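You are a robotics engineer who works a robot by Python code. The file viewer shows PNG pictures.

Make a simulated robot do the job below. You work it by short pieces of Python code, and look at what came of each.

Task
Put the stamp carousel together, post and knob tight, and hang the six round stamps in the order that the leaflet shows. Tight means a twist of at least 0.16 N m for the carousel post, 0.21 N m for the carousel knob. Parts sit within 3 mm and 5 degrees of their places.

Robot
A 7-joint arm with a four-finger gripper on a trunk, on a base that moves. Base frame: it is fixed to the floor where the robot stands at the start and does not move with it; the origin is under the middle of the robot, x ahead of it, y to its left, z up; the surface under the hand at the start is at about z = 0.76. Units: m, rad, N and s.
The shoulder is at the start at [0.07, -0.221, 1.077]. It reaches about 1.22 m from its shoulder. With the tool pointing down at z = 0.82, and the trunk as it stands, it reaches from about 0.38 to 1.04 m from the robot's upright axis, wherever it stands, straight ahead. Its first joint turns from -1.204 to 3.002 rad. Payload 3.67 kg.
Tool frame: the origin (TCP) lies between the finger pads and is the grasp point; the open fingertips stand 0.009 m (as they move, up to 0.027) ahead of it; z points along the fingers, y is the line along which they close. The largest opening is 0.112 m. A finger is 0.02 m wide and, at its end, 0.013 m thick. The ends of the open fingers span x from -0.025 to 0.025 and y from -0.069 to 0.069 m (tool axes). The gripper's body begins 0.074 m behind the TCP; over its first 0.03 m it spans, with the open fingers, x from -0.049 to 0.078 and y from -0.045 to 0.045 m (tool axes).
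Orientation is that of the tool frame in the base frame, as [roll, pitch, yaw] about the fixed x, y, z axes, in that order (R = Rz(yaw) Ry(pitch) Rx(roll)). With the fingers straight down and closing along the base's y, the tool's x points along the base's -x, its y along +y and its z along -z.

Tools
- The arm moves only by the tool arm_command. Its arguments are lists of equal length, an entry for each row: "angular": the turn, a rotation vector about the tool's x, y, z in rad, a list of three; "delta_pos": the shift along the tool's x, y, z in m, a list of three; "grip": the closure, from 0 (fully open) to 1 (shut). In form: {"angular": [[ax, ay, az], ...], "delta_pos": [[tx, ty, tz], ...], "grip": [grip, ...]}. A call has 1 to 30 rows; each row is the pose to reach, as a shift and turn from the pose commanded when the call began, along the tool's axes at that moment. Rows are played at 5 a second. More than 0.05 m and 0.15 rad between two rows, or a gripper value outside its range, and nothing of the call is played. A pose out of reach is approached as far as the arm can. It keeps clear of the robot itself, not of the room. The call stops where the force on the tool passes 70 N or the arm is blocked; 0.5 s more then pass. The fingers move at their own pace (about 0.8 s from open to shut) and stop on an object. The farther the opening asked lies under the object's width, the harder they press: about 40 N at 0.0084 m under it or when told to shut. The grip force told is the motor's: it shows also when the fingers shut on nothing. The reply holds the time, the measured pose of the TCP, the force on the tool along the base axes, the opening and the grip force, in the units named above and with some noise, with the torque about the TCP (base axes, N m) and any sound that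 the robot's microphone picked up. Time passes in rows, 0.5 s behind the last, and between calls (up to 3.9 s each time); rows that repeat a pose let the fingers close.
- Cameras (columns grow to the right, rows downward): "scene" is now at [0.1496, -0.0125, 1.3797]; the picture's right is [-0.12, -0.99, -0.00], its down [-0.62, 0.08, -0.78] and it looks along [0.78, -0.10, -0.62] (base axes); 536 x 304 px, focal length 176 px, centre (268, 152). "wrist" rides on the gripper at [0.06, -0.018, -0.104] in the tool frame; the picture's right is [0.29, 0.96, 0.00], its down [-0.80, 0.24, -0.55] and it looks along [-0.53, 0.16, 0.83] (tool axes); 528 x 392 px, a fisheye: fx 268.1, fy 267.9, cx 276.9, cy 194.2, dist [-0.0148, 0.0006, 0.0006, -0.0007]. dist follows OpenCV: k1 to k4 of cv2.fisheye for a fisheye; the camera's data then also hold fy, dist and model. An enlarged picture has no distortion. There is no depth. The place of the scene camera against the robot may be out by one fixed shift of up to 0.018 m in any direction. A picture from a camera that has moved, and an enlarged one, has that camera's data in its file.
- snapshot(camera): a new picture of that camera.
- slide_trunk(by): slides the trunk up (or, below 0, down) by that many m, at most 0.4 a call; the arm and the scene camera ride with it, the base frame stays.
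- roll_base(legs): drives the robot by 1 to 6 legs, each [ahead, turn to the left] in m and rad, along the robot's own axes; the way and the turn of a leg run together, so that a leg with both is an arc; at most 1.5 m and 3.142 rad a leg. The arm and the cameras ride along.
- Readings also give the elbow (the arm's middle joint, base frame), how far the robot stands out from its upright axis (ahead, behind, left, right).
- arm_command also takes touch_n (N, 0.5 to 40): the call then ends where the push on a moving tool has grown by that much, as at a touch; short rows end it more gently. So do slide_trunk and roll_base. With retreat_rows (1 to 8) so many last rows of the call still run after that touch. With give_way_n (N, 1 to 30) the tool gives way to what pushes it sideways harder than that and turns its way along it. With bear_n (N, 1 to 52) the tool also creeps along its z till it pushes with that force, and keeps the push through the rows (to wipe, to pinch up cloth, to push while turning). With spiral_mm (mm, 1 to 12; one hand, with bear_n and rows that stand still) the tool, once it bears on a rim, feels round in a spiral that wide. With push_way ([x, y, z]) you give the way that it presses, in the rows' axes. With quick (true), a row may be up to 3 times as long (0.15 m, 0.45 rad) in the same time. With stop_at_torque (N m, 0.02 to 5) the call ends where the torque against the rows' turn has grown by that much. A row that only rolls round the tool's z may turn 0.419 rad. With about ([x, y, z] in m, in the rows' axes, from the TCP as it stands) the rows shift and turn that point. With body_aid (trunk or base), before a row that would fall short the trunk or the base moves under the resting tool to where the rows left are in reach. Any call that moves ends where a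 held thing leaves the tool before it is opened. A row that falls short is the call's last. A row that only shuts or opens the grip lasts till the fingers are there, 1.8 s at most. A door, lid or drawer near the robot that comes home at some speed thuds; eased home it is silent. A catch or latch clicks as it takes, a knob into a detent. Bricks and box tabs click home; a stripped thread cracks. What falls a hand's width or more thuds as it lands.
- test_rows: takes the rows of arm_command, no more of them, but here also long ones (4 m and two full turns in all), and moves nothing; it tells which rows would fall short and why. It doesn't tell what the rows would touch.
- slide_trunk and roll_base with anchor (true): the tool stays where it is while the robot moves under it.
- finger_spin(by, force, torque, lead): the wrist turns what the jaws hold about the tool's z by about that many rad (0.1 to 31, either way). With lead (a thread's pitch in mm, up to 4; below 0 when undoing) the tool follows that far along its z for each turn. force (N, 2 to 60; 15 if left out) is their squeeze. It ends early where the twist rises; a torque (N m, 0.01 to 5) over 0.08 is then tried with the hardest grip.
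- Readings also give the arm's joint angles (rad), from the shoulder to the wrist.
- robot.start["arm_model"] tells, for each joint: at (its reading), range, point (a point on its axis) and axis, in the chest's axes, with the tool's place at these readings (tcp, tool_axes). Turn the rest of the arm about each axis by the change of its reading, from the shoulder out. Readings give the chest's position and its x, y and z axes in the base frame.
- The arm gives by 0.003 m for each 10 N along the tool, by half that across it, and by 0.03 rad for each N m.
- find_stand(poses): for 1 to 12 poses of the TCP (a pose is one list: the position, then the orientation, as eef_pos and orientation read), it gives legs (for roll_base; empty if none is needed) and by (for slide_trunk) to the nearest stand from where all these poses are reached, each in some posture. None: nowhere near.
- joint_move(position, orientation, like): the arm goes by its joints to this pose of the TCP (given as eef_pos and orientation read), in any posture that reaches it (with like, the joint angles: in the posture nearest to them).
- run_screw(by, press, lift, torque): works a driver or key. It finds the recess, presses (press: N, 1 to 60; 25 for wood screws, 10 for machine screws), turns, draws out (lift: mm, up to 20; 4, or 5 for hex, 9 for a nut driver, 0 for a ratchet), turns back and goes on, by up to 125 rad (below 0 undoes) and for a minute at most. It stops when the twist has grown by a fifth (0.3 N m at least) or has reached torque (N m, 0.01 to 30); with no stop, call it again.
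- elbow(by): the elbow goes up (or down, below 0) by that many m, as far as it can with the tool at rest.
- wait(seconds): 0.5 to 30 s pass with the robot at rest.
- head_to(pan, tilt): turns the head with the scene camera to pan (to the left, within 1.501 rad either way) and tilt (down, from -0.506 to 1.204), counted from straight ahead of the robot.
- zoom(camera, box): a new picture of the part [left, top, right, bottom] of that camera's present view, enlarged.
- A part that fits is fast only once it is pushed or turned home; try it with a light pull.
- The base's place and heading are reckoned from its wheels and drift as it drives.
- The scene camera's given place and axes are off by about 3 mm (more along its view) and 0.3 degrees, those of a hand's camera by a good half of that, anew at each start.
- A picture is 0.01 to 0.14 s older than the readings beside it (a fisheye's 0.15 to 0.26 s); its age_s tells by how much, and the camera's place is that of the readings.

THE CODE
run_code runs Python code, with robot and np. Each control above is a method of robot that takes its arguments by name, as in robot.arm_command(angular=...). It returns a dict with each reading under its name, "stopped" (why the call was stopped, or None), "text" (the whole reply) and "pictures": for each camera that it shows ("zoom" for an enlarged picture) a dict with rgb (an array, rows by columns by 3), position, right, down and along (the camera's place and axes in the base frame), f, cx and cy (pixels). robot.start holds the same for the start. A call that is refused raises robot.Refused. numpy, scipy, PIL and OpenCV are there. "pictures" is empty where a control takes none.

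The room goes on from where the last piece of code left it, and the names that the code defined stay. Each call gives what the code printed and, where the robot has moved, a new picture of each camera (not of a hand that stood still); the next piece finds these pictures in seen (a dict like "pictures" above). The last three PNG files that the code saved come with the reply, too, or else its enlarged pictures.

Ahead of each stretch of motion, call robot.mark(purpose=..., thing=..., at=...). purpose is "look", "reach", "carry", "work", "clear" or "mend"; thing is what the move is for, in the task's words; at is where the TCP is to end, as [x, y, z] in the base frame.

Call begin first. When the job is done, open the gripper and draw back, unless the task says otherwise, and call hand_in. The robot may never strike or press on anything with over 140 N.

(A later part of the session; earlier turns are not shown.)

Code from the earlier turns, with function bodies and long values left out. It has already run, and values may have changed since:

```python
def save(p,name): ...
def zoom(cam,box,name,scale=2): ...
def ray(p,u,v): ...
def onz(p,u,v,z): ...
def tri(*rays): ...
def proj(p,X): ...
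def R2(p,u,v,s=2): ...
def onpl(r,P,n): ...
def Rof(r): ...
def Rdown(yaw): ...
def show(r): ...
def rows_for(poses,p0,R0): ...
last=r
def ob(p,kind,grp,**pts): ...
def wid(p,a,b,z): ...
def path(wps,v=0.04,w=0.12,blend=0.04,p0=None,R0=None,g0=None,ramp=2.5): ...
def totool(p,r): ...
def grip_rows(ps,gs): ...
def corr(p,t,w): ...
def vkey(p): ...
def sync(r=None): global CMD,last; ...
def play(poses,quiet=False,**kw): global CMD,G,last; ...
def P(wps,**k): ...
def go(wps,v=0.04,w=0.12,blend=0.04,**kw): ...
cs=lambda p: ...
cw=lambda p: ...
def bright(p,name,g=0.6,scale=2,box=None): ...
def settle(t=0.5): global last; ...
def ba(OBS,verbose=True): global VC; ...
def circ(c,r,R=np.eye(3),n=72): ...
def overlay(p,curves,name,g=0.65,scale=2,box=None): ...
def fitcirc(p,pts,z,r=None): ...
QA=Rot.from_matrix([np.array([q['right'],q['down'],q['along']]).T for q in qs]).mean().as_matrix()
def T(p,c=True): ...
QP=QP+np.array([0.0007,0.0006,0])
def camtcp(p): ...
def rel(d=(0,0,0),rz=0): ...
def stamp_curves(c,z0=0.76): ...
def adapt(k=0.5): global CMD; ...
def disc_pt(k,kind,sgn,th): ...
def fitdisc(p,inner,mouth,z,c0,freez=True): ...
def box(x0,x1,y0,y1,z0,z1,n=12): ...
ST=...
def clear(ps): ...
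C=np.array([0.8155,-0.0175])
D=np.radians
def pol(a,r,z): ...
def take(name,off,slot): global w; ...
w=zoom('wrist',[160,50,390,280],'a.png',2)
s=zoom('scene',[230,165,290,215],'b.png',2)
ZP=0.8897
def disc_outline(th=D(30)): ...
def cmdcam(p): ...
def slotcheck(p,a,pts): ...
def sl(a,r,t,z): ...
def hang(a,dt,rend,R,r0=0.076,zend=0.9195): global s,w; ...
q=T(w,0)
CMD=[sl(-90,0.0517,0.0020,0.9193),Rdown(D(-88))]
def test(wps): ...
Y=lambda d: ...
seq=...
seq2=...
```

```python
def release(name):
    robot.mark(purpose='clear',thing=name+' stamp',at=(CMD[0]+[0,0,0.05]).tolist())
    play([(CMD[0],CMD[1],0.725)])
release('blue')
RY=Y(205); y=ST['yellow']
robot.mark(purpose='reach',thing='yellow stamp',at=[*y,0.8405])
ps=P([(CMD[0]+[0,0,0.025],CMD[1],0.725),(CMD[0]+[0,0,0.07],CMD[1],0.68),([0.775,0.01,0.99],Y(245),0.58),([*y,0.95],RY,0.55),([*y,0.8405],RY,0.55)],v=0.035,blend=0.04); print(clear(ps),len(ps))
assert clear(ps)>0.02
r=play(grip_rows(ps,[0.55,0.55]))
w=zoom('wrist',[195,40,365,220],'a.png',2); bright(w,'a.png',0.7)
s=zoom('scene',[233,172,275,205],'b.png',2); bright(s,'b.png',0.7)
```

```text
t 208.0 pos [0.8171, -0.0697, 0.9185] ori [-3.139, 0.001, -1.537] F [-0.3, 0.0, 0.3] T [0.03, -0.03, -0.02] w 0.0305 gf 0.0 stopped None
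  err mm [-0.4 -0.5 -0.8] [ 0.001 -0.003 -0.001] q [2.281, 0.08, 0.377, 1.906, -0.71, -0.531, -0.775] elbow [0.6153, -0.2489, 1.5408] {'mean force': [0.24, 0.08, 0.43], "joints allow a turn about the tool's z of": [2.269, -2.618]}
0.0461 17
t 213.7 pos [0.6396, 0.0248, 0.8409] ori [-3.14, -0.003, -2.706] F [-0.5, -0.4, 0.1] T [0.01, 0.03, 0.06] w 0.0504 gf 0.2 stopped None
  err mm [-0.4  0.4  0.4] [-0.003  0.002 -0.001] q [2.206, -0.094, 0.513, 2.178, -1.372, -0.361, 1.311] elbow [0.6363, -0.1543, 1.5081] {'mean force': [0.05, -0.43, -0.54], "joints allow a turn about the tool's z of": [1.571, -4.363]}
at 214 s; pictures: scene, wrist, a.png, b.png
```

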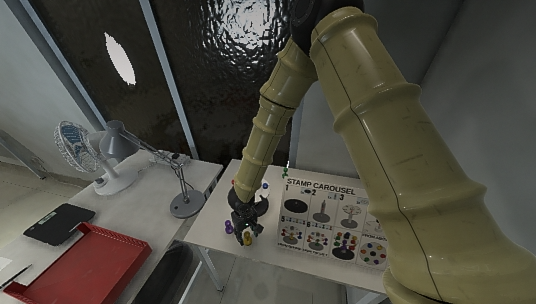

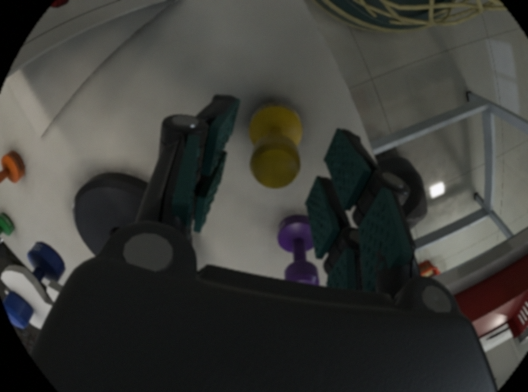

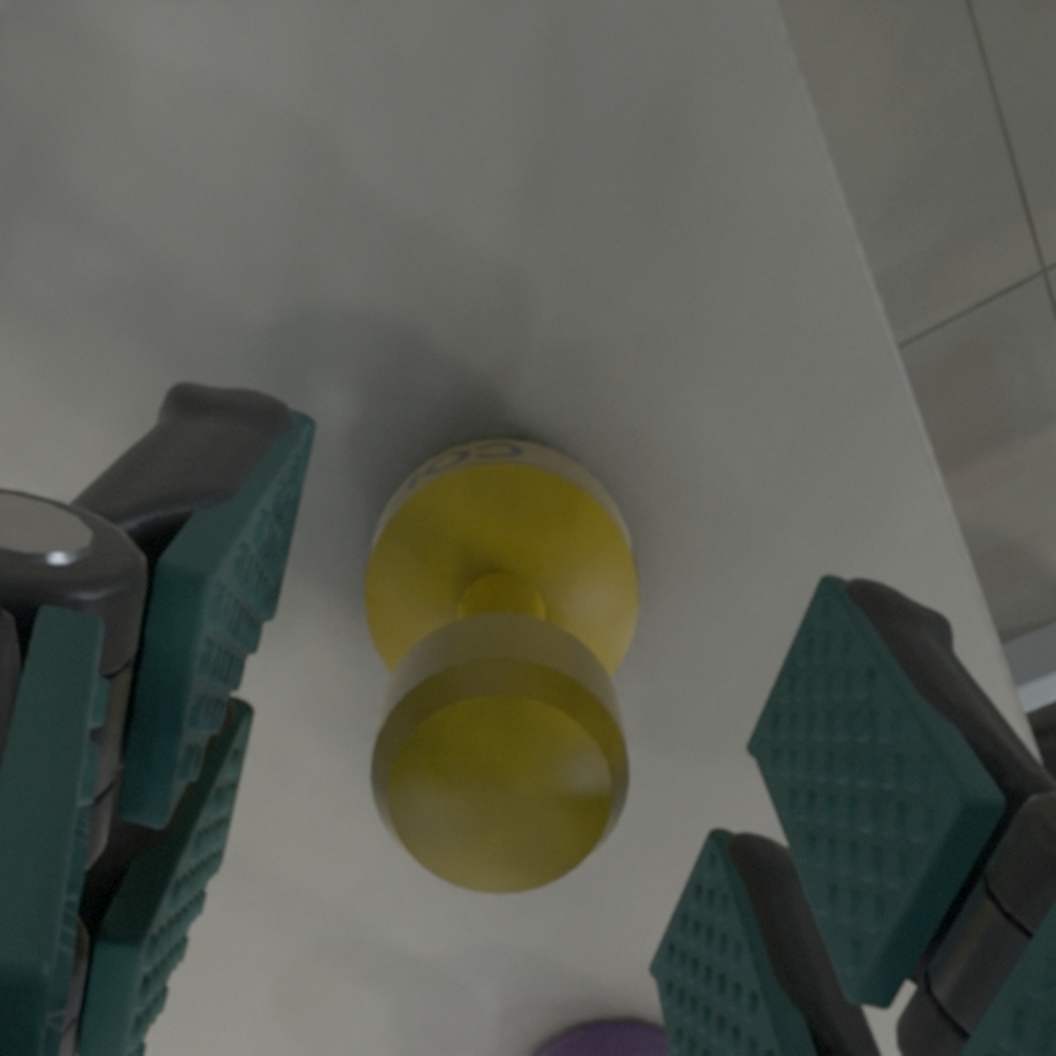

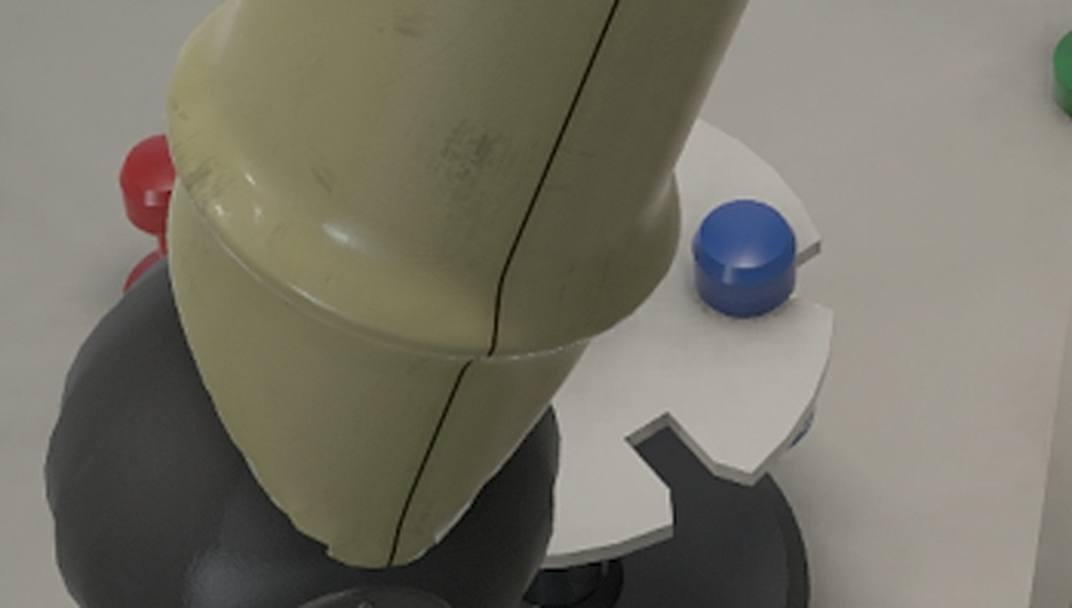

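```python
x,e=fitdisc(cs(s),[(625,439),(667,413)],[(751,473),(833,313),(821,241),(674,525)],ZP,C,False); print(x,e)
h=fitcirc(cs(s),[(693,246),(712,273),(745,283),(780,271),(796,243)],ZP+0.014,0.0128)-x[:2]; print('blue',np.hypot(*h),np.degrees(np.arctan2(h[1],h[0])))
take('yellow',(-0.0006,0),-150)
assert last['grip_width']>0.02
adapt(0.5)
ps=P([([CMD[0][0]+0.005,CMD[0][1],0.93],CMD[1],1),(pol(-170,0.102,0.928),RY,1),(pol(-151,0.083,0.926),RY,1)],v=0.025,blend=0.035); print(clear(ps))
assert clear(ps)>0.018
r=play(grip_rows(ps,[1,1]))
w=zoom('wrist',[160,50,390,280],'b.png',2); overlay(cmdcam(w),[disc_outline()],'b.png')
s=zoom('scene',[230,170,300,230],'c.png',2); bright(s,'c.png',0.7)
```

```text
[ 0.8135 -0.0176 30.5278  0.8897] 1.1664857259907686
blue 0.05226591385398887 -87.70194837903291
t 215.9 pos [0.6405, 0.0246, 0.8394] ori [3.14, 0.004, -2.707] F [-0.6, 0.3, 0.6] T [0.03, -0.01, -0.01] w 0.0236 gf 38.2 stopped None
  err mm [ 0.2 -0.2 -1.1] [ 0.003 -0.003 -0.001] q [2.208, -0.099, 0.51, 2.178, -1.379, -0.354, 1.321] elbow [0.635, -0.1542, 1.5111] {'mean force': [-0.21, 0.11, 0.13], "joints allow a turn about the tool's z of": [1.571, -4.363]}
t 217.1 pos [0.6407, 0.024, 0.8609] ori [3.14, 0.004, -2.707] F [0.0, -0.4, -0.5] T [0.01, -0.02, 0.0] w 0.0236 gf 38.3 stopped None
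  err mm [ 0.4 -0.8  0.4] [ 0.003 -0.003 -0.001] q [2.234, -0.059, 0.541, 2.194, -1.333, -0.398, 1.272] elbow [0.6297, -0.1744, 1.5231] {"joints allow a turn about the tool's z of": [1.745, -4.363]}
0.0218
t 219.5 pos [0.7436, -0.0577, 0.9264] ori [3.14, 0.004, -2.707] F [-0.6, 0.3, 0.2] T [0.01, 0.0, 0.0] w 0.0236 gf 38.0 stopped None
  err mm [0.7 0.  0.4] [ 0.003 -0.003 -0.002] q [2.246, 0.253, 0.562, 2.08, -1.152, -0.644, 0.826] elbow [0.6168, -0.3329, 1.5197] {'mean force': [0.26, -0.24, 0.06], "joints allow a turn about the tool's z of": [3.316, -3.84]}
at 220 s; pictures: scene, wrist, a.png, b.png, c.png
```

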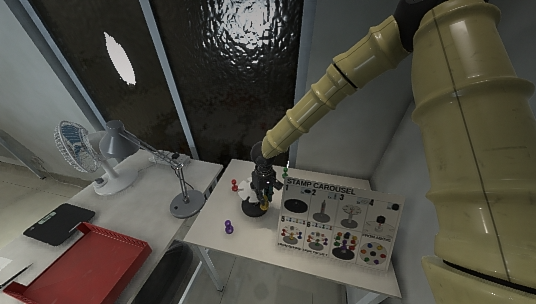

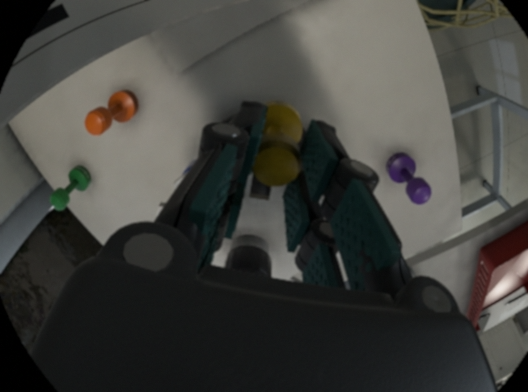

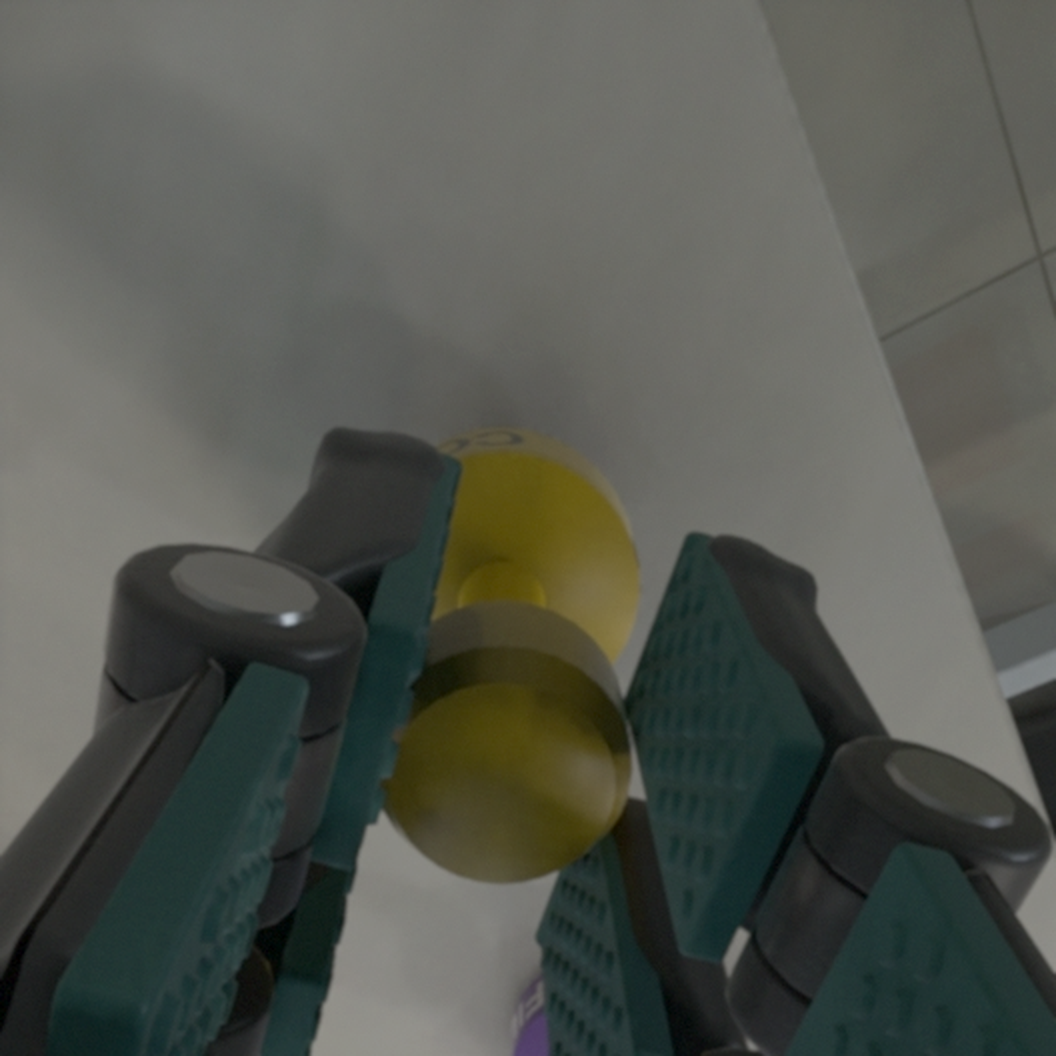

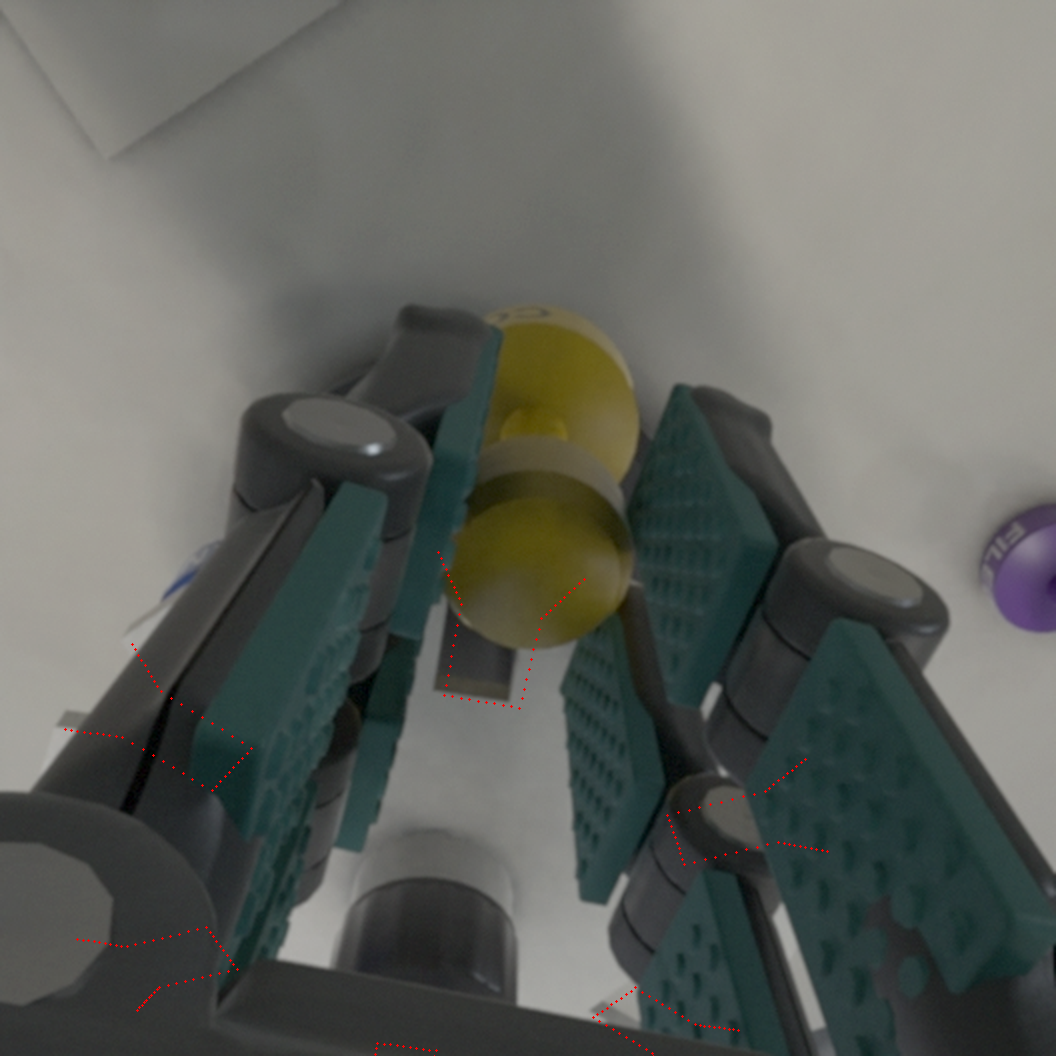

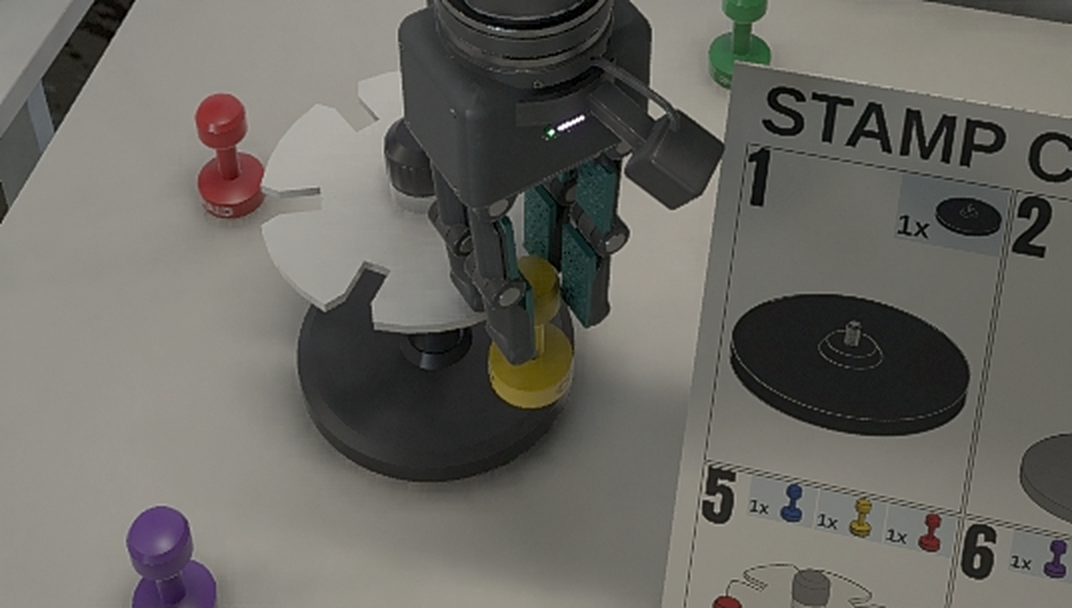

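```python
def slotoff(p,a,pts,st=(0.0007,-0.0002)):
    q=cmdcam(p); u=np.array([np.cos(D(a)),np.sin(D(a))]); t=np.array([-u[1],u[0]])
    X=np.array([onz(q,uv[0]/2,uv[1]/2,ZP)[:2]-C for uv in pts]); print('corners rad',X@u*1e3,'tang',X@t*1e3)
    o=(CMD[1]@np.array([*st,0]))[:2]; m=X.mean(0)-o
    return m@t,m@u+0.0053
dt,re=slotoff(w,-150,[(434,688),(509,701)]); print(dt,re)
r=hang(-150,dt,re,Y(208),zend=0.919)
```

```text
corners rad [47.8125 47.777 ] tang [ 8.3181 -4.3571]
0.001842258466147869 0.052379982181894866
0.0222
t 222.5 pos [0.7706, -0.0449, 0.9187] ori [-3.141, 0.0, -2.652] F [-0.2, 0.3, 1.5] T [0.07, 0.03, -0.04] w 0.0236 gf 37.9 stopped stopped in row 11: the force on the tool changed by as much as was asked; the commanded pose now lies on the row's line, as far along as the tool got
  err mm [-0.5  0.4 -0.3] [-0.001 -0.     0.001] q [2.199, 0.251, 0.592, 2.002, -1.131, -0.686, 0.733] elbow [0.6299, -0.3292, 1.5037] {"joints allow a turn about the tool's z of": [3.316, -3.84], 'stopped in row 11': "the force on the tool changed by as much as was asked; the commanded pose now lies on the row's line, as far along as the tool got"}
at 222 s; pictures: scene, wrist, a.png, b.png
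```

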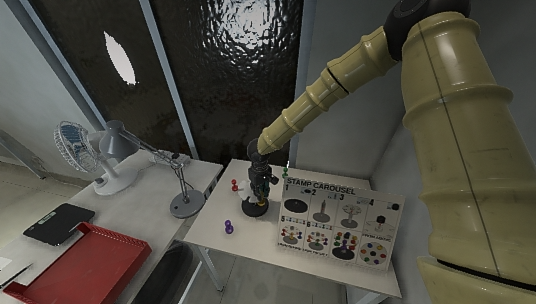

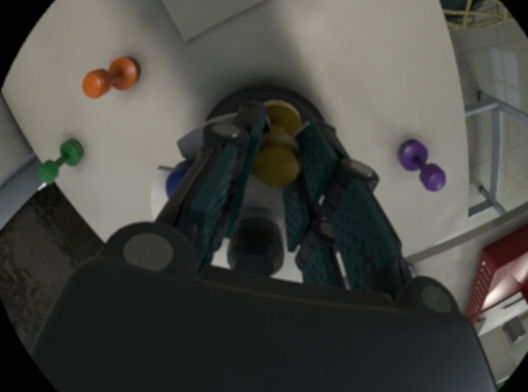

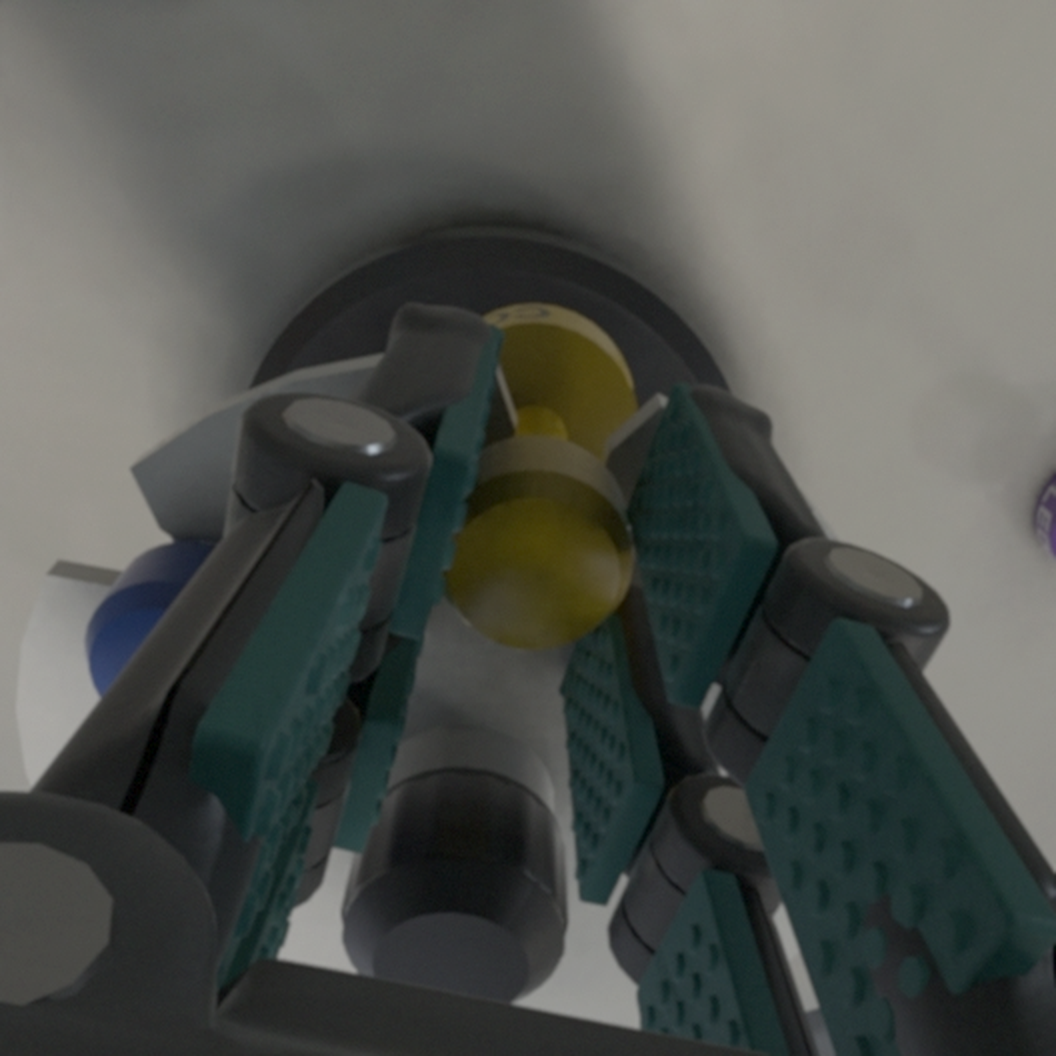

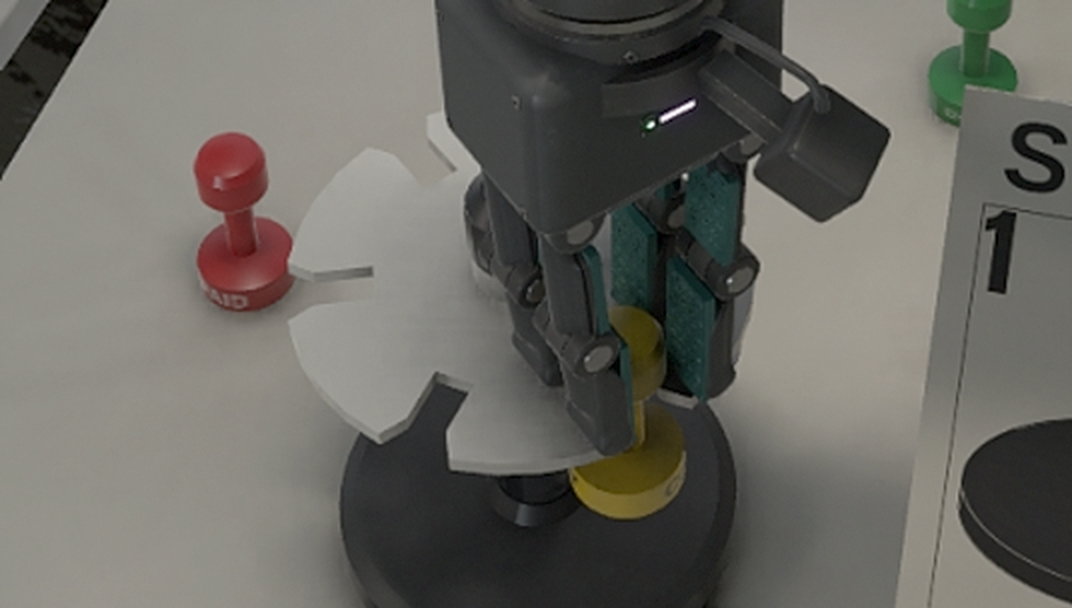

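```python
CMD=[sl(-150,re,dt,0.9192),Y(208)]
release('yellow')
RR_=Y(155); y=ST['red']
robot.mark(purpose='reach',thing='red stamp',at=[*y,0.8405])
ps=P([(CMD[0]+[0,0,0.025],CMD[1],0.725),(CMD[0]+[0,0,0.065],CMD[1],0.68),([*y,0.975],RR_,0.55),([*y,0.8405],RR_,0.55)],v=0.035,blend=0.04); print(clear(ps),len(ps))
assert clear(ps)>0.02
r=play(grip_rows(ps,[0.55,0.55]))
w=zoom('wrist',[195,40,365,220],'a.png',2); bright(w,'a.png',0.7)
s=zoom('scene',[233,172,277,210],'b.png',2); bright(s,'b.png',0.7)
```

```text
t 223.2 pos [0.7707, -0.0452, 0.9193] ori [-3.141, 0.0, -2.652] F [1.0, -0.4, -0.1] T [0.02, 0.02, 0.02] w 0.0303 gf 0.0 stopped None
  err mm [-0.4  0.1  0.1] [-0.001 -0.     0.001] q [2.199, 0.25, 0.593, 2.0, -1.129, -0.686, 0.731] elbow [0.6297, -0.3267, 1.5015] {'mean force': [-0.02, 0.46, 0.51], "joints allow a turn about the tool's z of": [3.316, -3.84]}
0.0352 15
t 226.7 pos [0.9338, 0.0842, 0.8415] ori [-3.139, 0.008, 2.707] F [0.2, 1.0, -0.2] T [-0.02, 0.0, 0.01] w 0.0505 gf 0.0 stopped None
  err mm [ 1.5 -0.1  1. ] [-0.006 -0.006  0.002] q [1.96, -0.066, 0.557, 1.412, -0.763, -0.754, 1.33] elbow [0.6917, -0.1696, 1.396] {'mean force': [0.05, 0.4, -0.4], "joints allow a turn about the tool's z of": [2.094, -4.538]}
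at 227 s; pictures: scene, wrist, a.png, b.png
```

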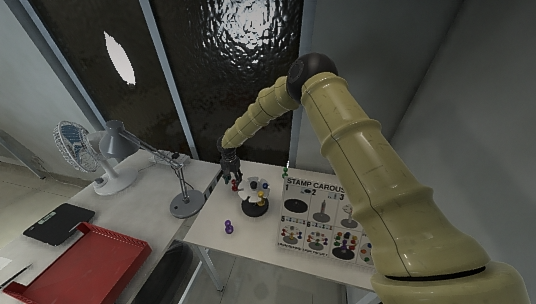

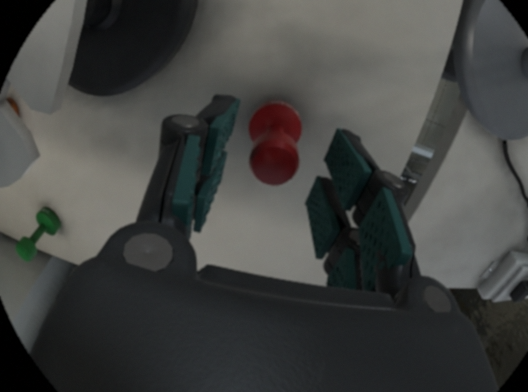

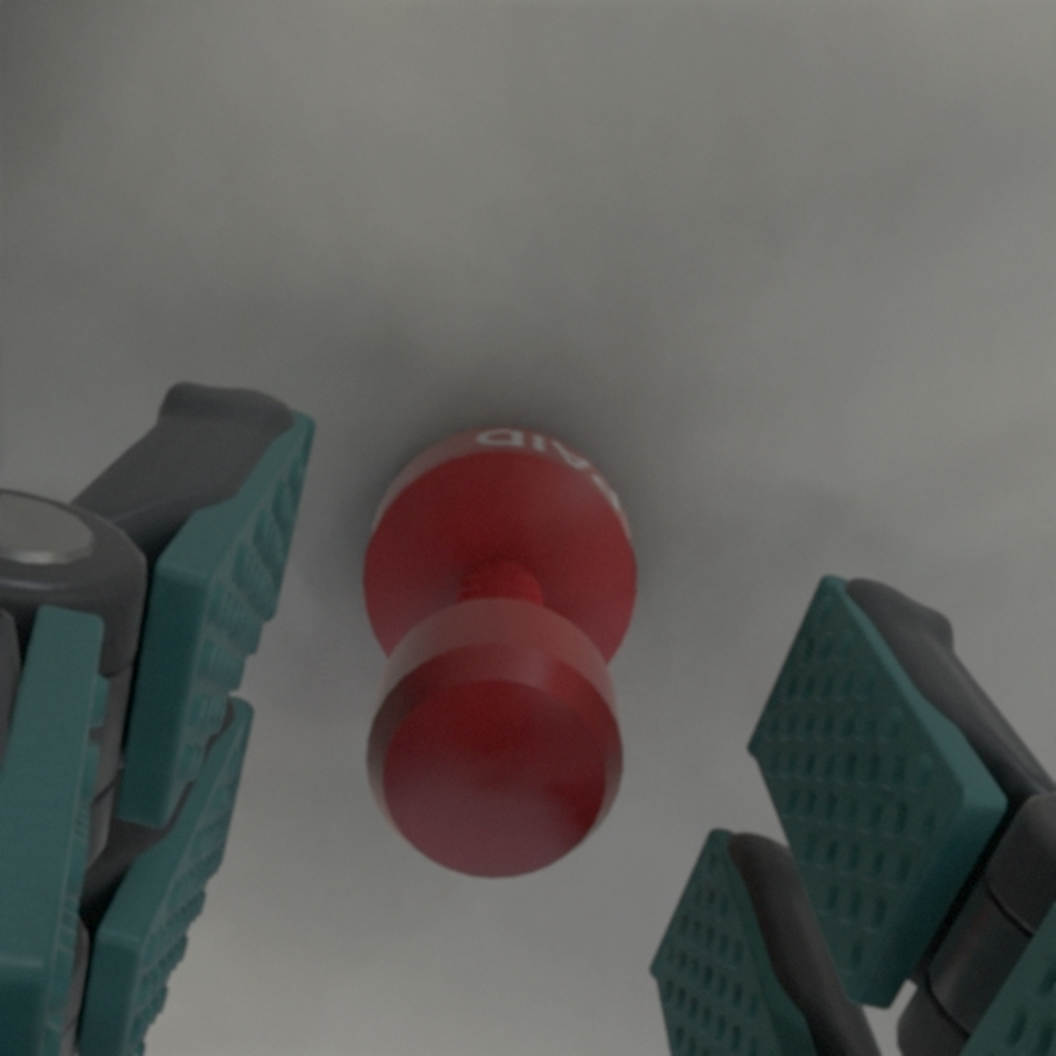

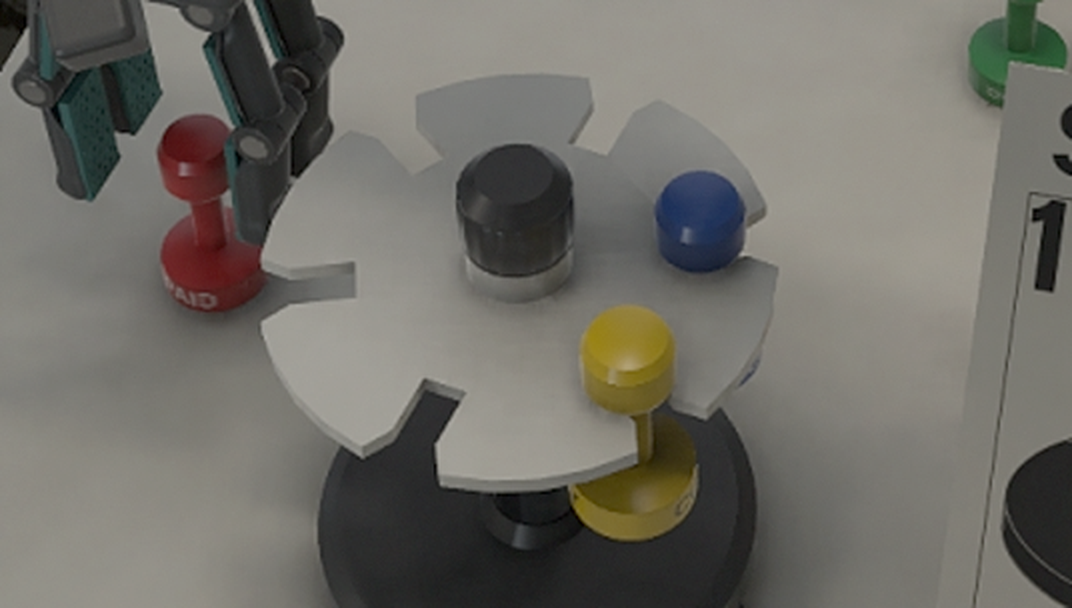

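```python
x,e=fitdisc(cs(s),[(425,378),(464,391),(355,262),(356,297),(414,175),(609,156),(574,146)],[(362,447),(440,476),(638,455),(706,411),(779,267),(261,327),(261,260),(417,97),(589,79),(659,101)],ZP,C,False); print(x,e)
for n,pts in dict(blue=[(662,250),(680,267),(700,271),(725,265),(741,247)],yellow=[(587,392),(605,409),(630,415),(655,408),(672,390)]).items():
    h=fitcirc(cs(s),pts,ZP,0.0128)-x[:2]; print(n,np.hypot(*h),np.degrees(np.arctan2(h[1],h[0])))
take('red',(0.0002,-0.0006),150)
assert last['grip_width']>0.02
adapt(0.5)
RR_=Y(150)
ps=P([([CMD[0][0],CMD[0][1],0.932],CMD[1],1),(pol(90,0.125,0.932),RR_,1),(pol(135,0.118,0.93),RR_,1),(pol(150,0.085,0.926),RR_,1)],v=0.028,blend=0.035); print(clear(ps),min(np.hypot(*(p[:2]-C)) for p,_,_ in ps[:-3]))
r=play(grip_rows(ps,[1,1]))
w=zoom('wrist',[160,50,390,280],'b.png',2); overlay(cmdcam(w),[disc_outline()],'b.png')
```

```text
[ 0.8134 -0.0175 30.3956  0.8897] 1.8436795889524444
blue 0.05258873718406913 -85.88194778011594
yellow 0.05124501910744279 -147.680627020132
t 228.4 pos [0.9329, 0.0847, 0.8398] ori [-3.141, -0.006, 2.706] F [-0.2, -1.1, 0.0] T [0.02, 0.03, 0.0] w 0.0235 gf 37.9 stopped None
  err mm [ 0.3  0.9 -0.7] [ 0.002  0.006 -0.   ] q [1.955, -0.059, 0.562, 1.408, -0.756, -0.759, 1.319] elbow [0.6952, -0.1713, 1.3929] {'mean force': [0.01, -0.07, 0.09], "joints allow a turn about the tool's z of": [2.094, -4.538]}
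t 229.5 pos [0.9324, 0.0838, 0.8598] ori [3.141, -0.004, 2.706] F [-0.6, 0.7, 0.4] T [-0.01, 0.03, -0.01] w 0.0235 gf 37.8 stopped None
  err mm [-0.2 -0.  -0.7] [ 0.002  0.003 -0.   ] q [1.984, -0.054, 0.569, 1.422, -0.742, -0.773, 1.314] elbow [0.6874, -0.173, 1.4049] {"joints allow a turn about the tool's z of": [2.094, -4.538]}
0.1017 0.11207928243391078
t 232.7 pos [0.741, 0.025, 0.9246] ori [-3.141, -0.003, 2.619] F [-0.2, -0.1, -0.3] T [0.03, 0.05, 0.01] w 0.0235 gf 38.0 stopped None
  err mm [-0.9  0.  -1.4] [0.001 0.003 0.001] q [2.323, -0.037, 0.503, 2.009, -0.764, -0.494, 1.604] elbow [0.6059, -0.184, 1.5569] {'mean force': [0.12, -0.1, 0.16], "joints allow a turn about the tool's z of": [1.571, -4.887]}
at 233 s; pictures: scene, wrist, a.png, b.png
```

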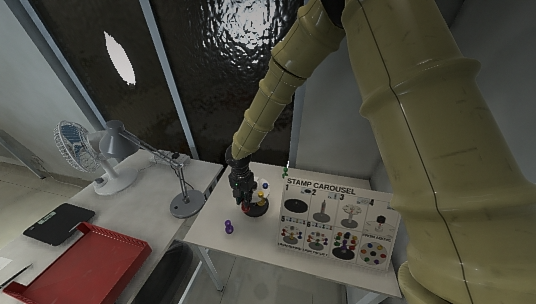

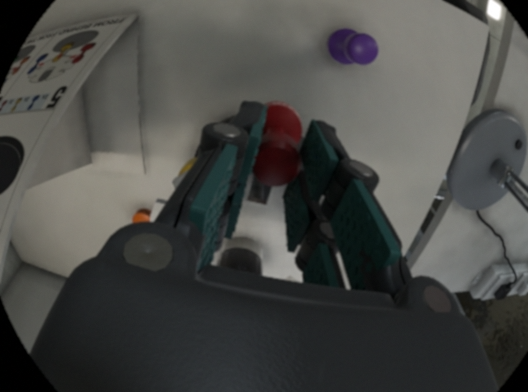

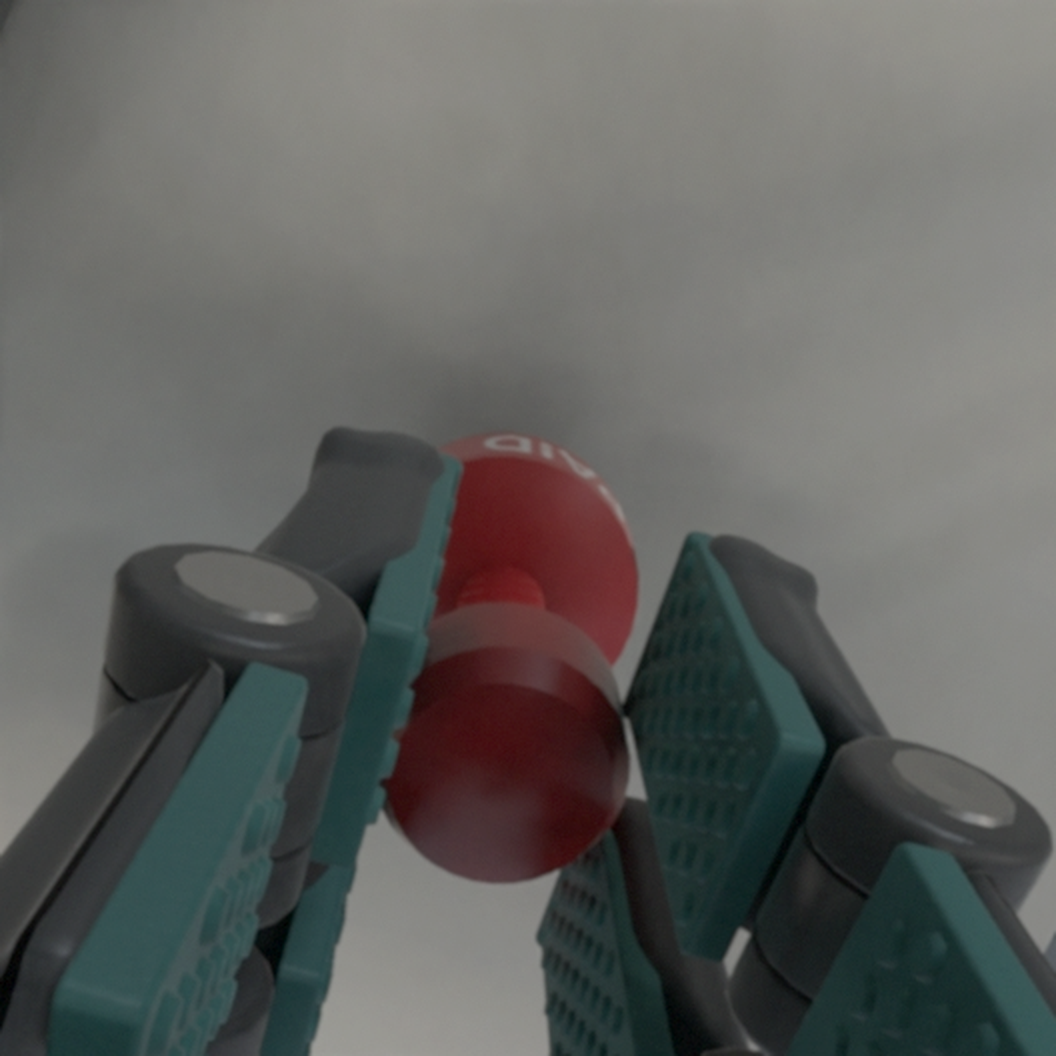

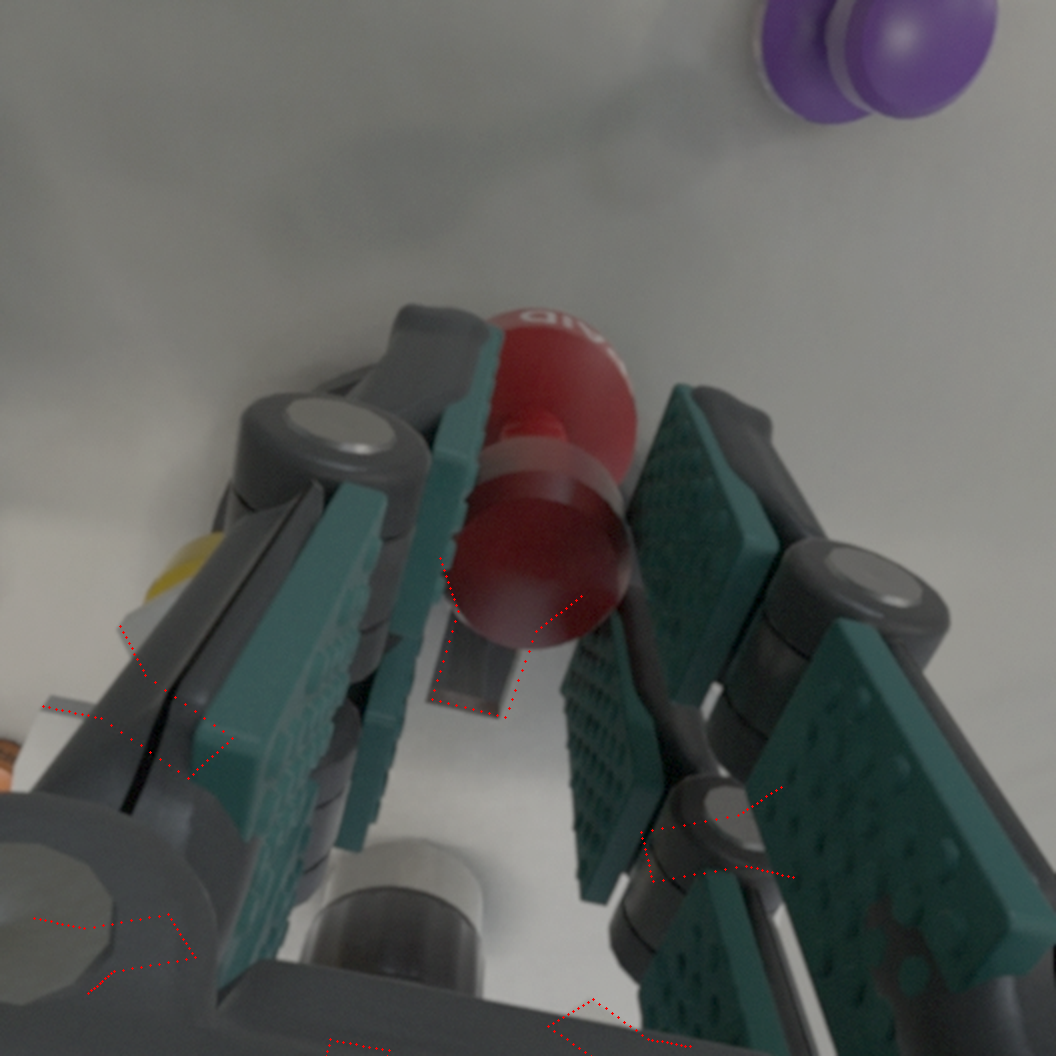

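```python
print('purple',fitcirc(cmdcam(w),[(842,45),(862,98),(905,119),(970,85),(998,15)],0.824,0.0128),ST['purple'])
dt,re=slotoff(w,150,[(426,701),(500,718)],st=(0.0006,-0.0003)); print(dt,re)
r=hang(150,dt,re,Y(150),zend=0.919)
```

```text
purple [0.7005 0.1021] [0.6997 0.103 ]
corners rad [46.1601 46.3626] tang [ 7.3279 -5.4686]
0.0006296553922973371 0.05096132769598377
0.0947
t 235.9 pos [0.7698, 0.0071, 0.9198] ori [-3.141, -0.003, 2.619] F [0.2, -0.5, 0.5] T [0.02, 0.0, 0.02] w 0.0235 gf 37.9 stopped stopped in row 12: the force on the tool changed by as much as was asked; the commanded pose now lies on the row's line, as far along as the tool got
  err mm [-1.3 -0.3  0.8] [0.001 0.003 0.001] q [2.286, 0.002, 0.483, 1.957, -0.773, -0.524, 1.553] elbow [0.6182, -0.2076, 1.5435] {"joints allow a turn about the tool's z of": [1.745, -4.887], 'stopped in row 12': "the force on the tool changed by as much as was asked; the commanded pose now lies on the row's line, as far along as the tool got"}
at 236 s; pictures: scene, wrist, a.png, b.png
```

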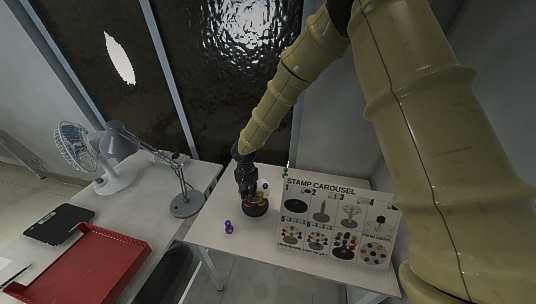

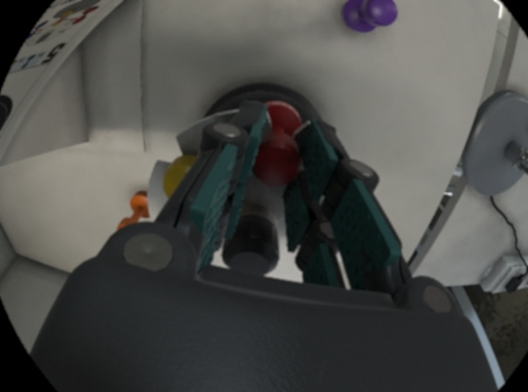

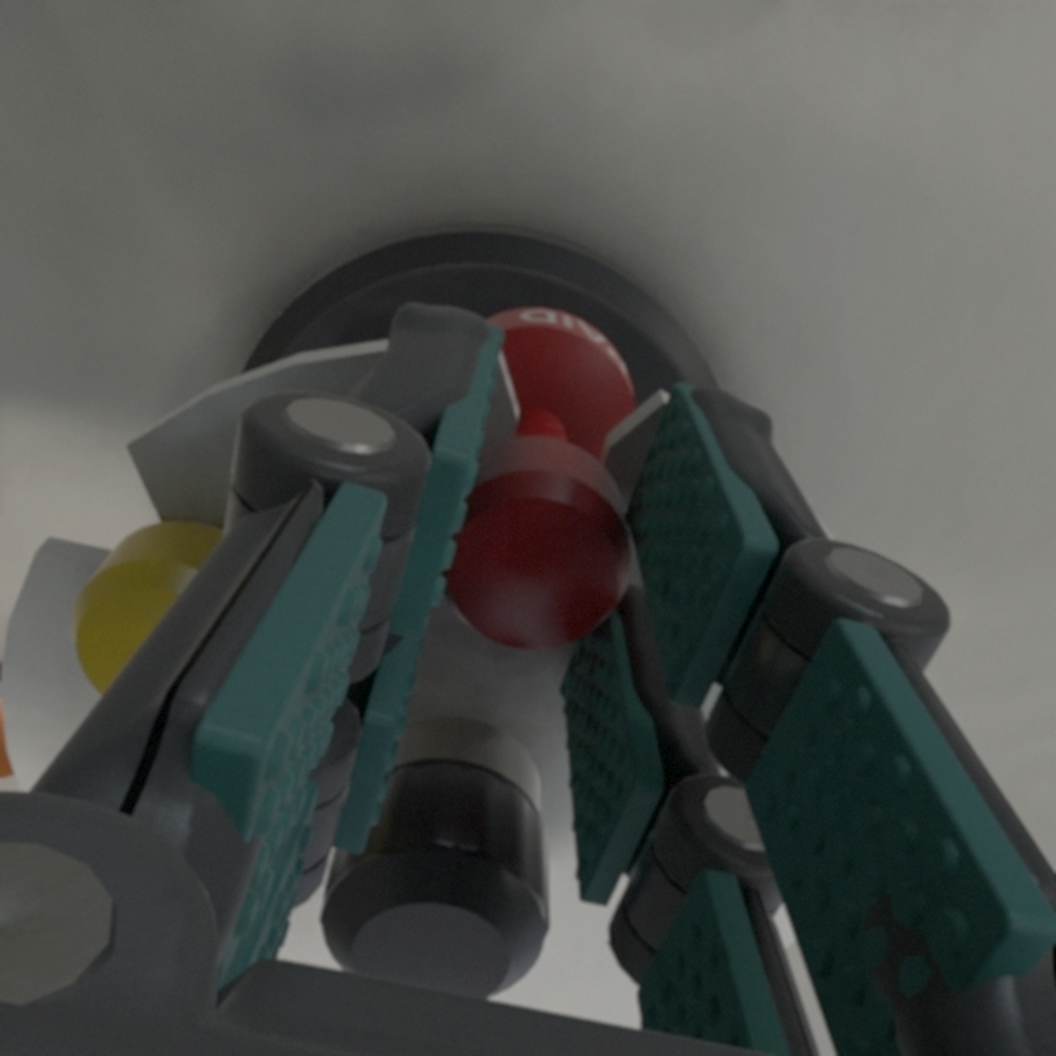

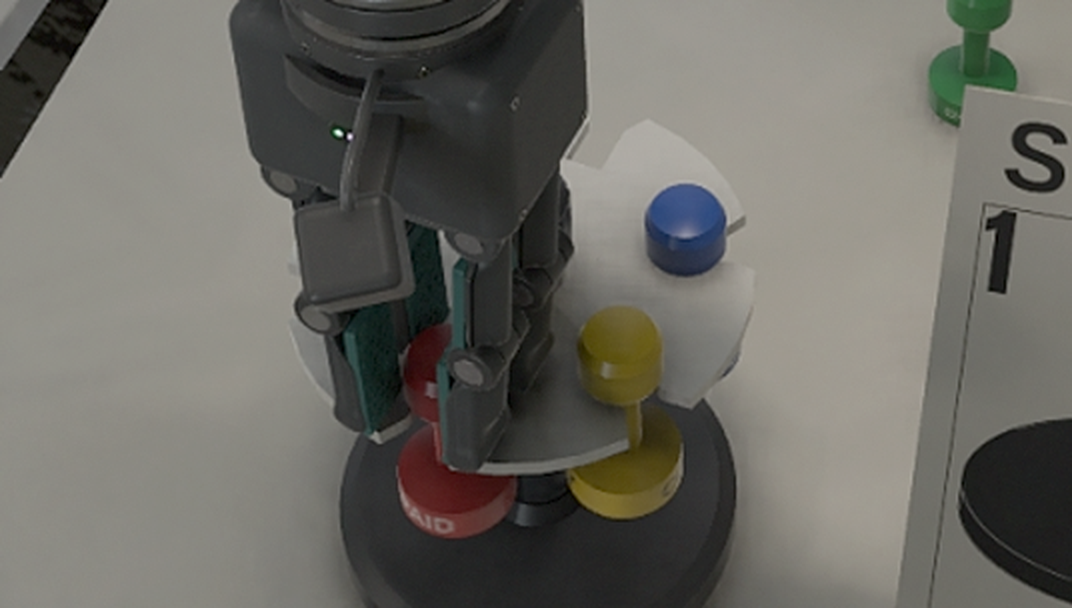

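```python
CMD=[sl(150,re,dt,0.9194),Y(150)]
y=np.array([0.6999,0.1027]); RU=Y(115)
test([(CMD[0]+[0,0,0.04],CMD[1],.6),([*y,0.93],RU,.6),([*y,0.84],RU,.6),([*y,0.93],RU,.6),(pol(100,0.115,0.93),Y(90),1),(pol(90,0.052,0.92),Y(90),1),(pol(90,0.052,0.98),Y(90),1)])
release('red')
robot.mark(purpose='reach',thing='purple stamp',at=[*y,0.8405])
ps=P([(CMD[0]+[0,0,0.025],CMD[1],0.725),(CMD[0]+[0,0,0.05],CMD[1],0.68),([*y,0.95],RU,0.55),([*y,0.8405],RU,0.55)],v=0.035,blend=0.04); print(clear(ps),len(ps))
assert clear(ps)>0.02
r=play(grip_rows(ps,[0.55,0.55]))
w=zoom('wrist',[195,40,365,220],'a.png',2); bright(w,'a.png',0.7)
s=zoom('scene',[233,172,277,210],'b.png',2); bright(s,'b.png',0.7)
```

```text
every row is in reach
t 236.7 pos [0.7699, 0.0069, 0.9195] ori [-3.141, -0.003, 2.619] F [0.1, -0.5, -0.5] T [0.0, 0.03, 0.0] w 0.0303 gf 0.1 stopped None
  err mm [-1.2 -0.5  0.1] [0.001 0.003 0.001] q [2.285, 0.002, 0.483, 1.957, -0.773, -0.524, 1.553] elbow [0.6139, -0.2044, 1.5441] {'mean force': [-0.08, -0.11, 0.26], "joints allow a turn about the tool's z of": [1.745, -4.887]}
0.0947 12
t 239.6 pos [0.6986, 0.1054, 0.8395] ori [3.139, -0.002, 2.007] F [-0.8, 0.4, 0.9] T [-0.03, 0.04, -0.01] w 0.0503 gf 0.0 stopped None
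  err mm [-1.3  2.7 -1. ] [ 0.003 -0.002 -0.   ] q [2.248, -0.314, 0.466, 1.962, -0.613, -0.311, 2.255] elbow [0.6026, -0.0454, 1.5107] {'mean force': [-0.2, -0.24, -0.48], "joints allow a turn about the tool's z of": [0.0, -5.76]}
at 240 s; pictures: scene, wrist, a.png, b.png
```

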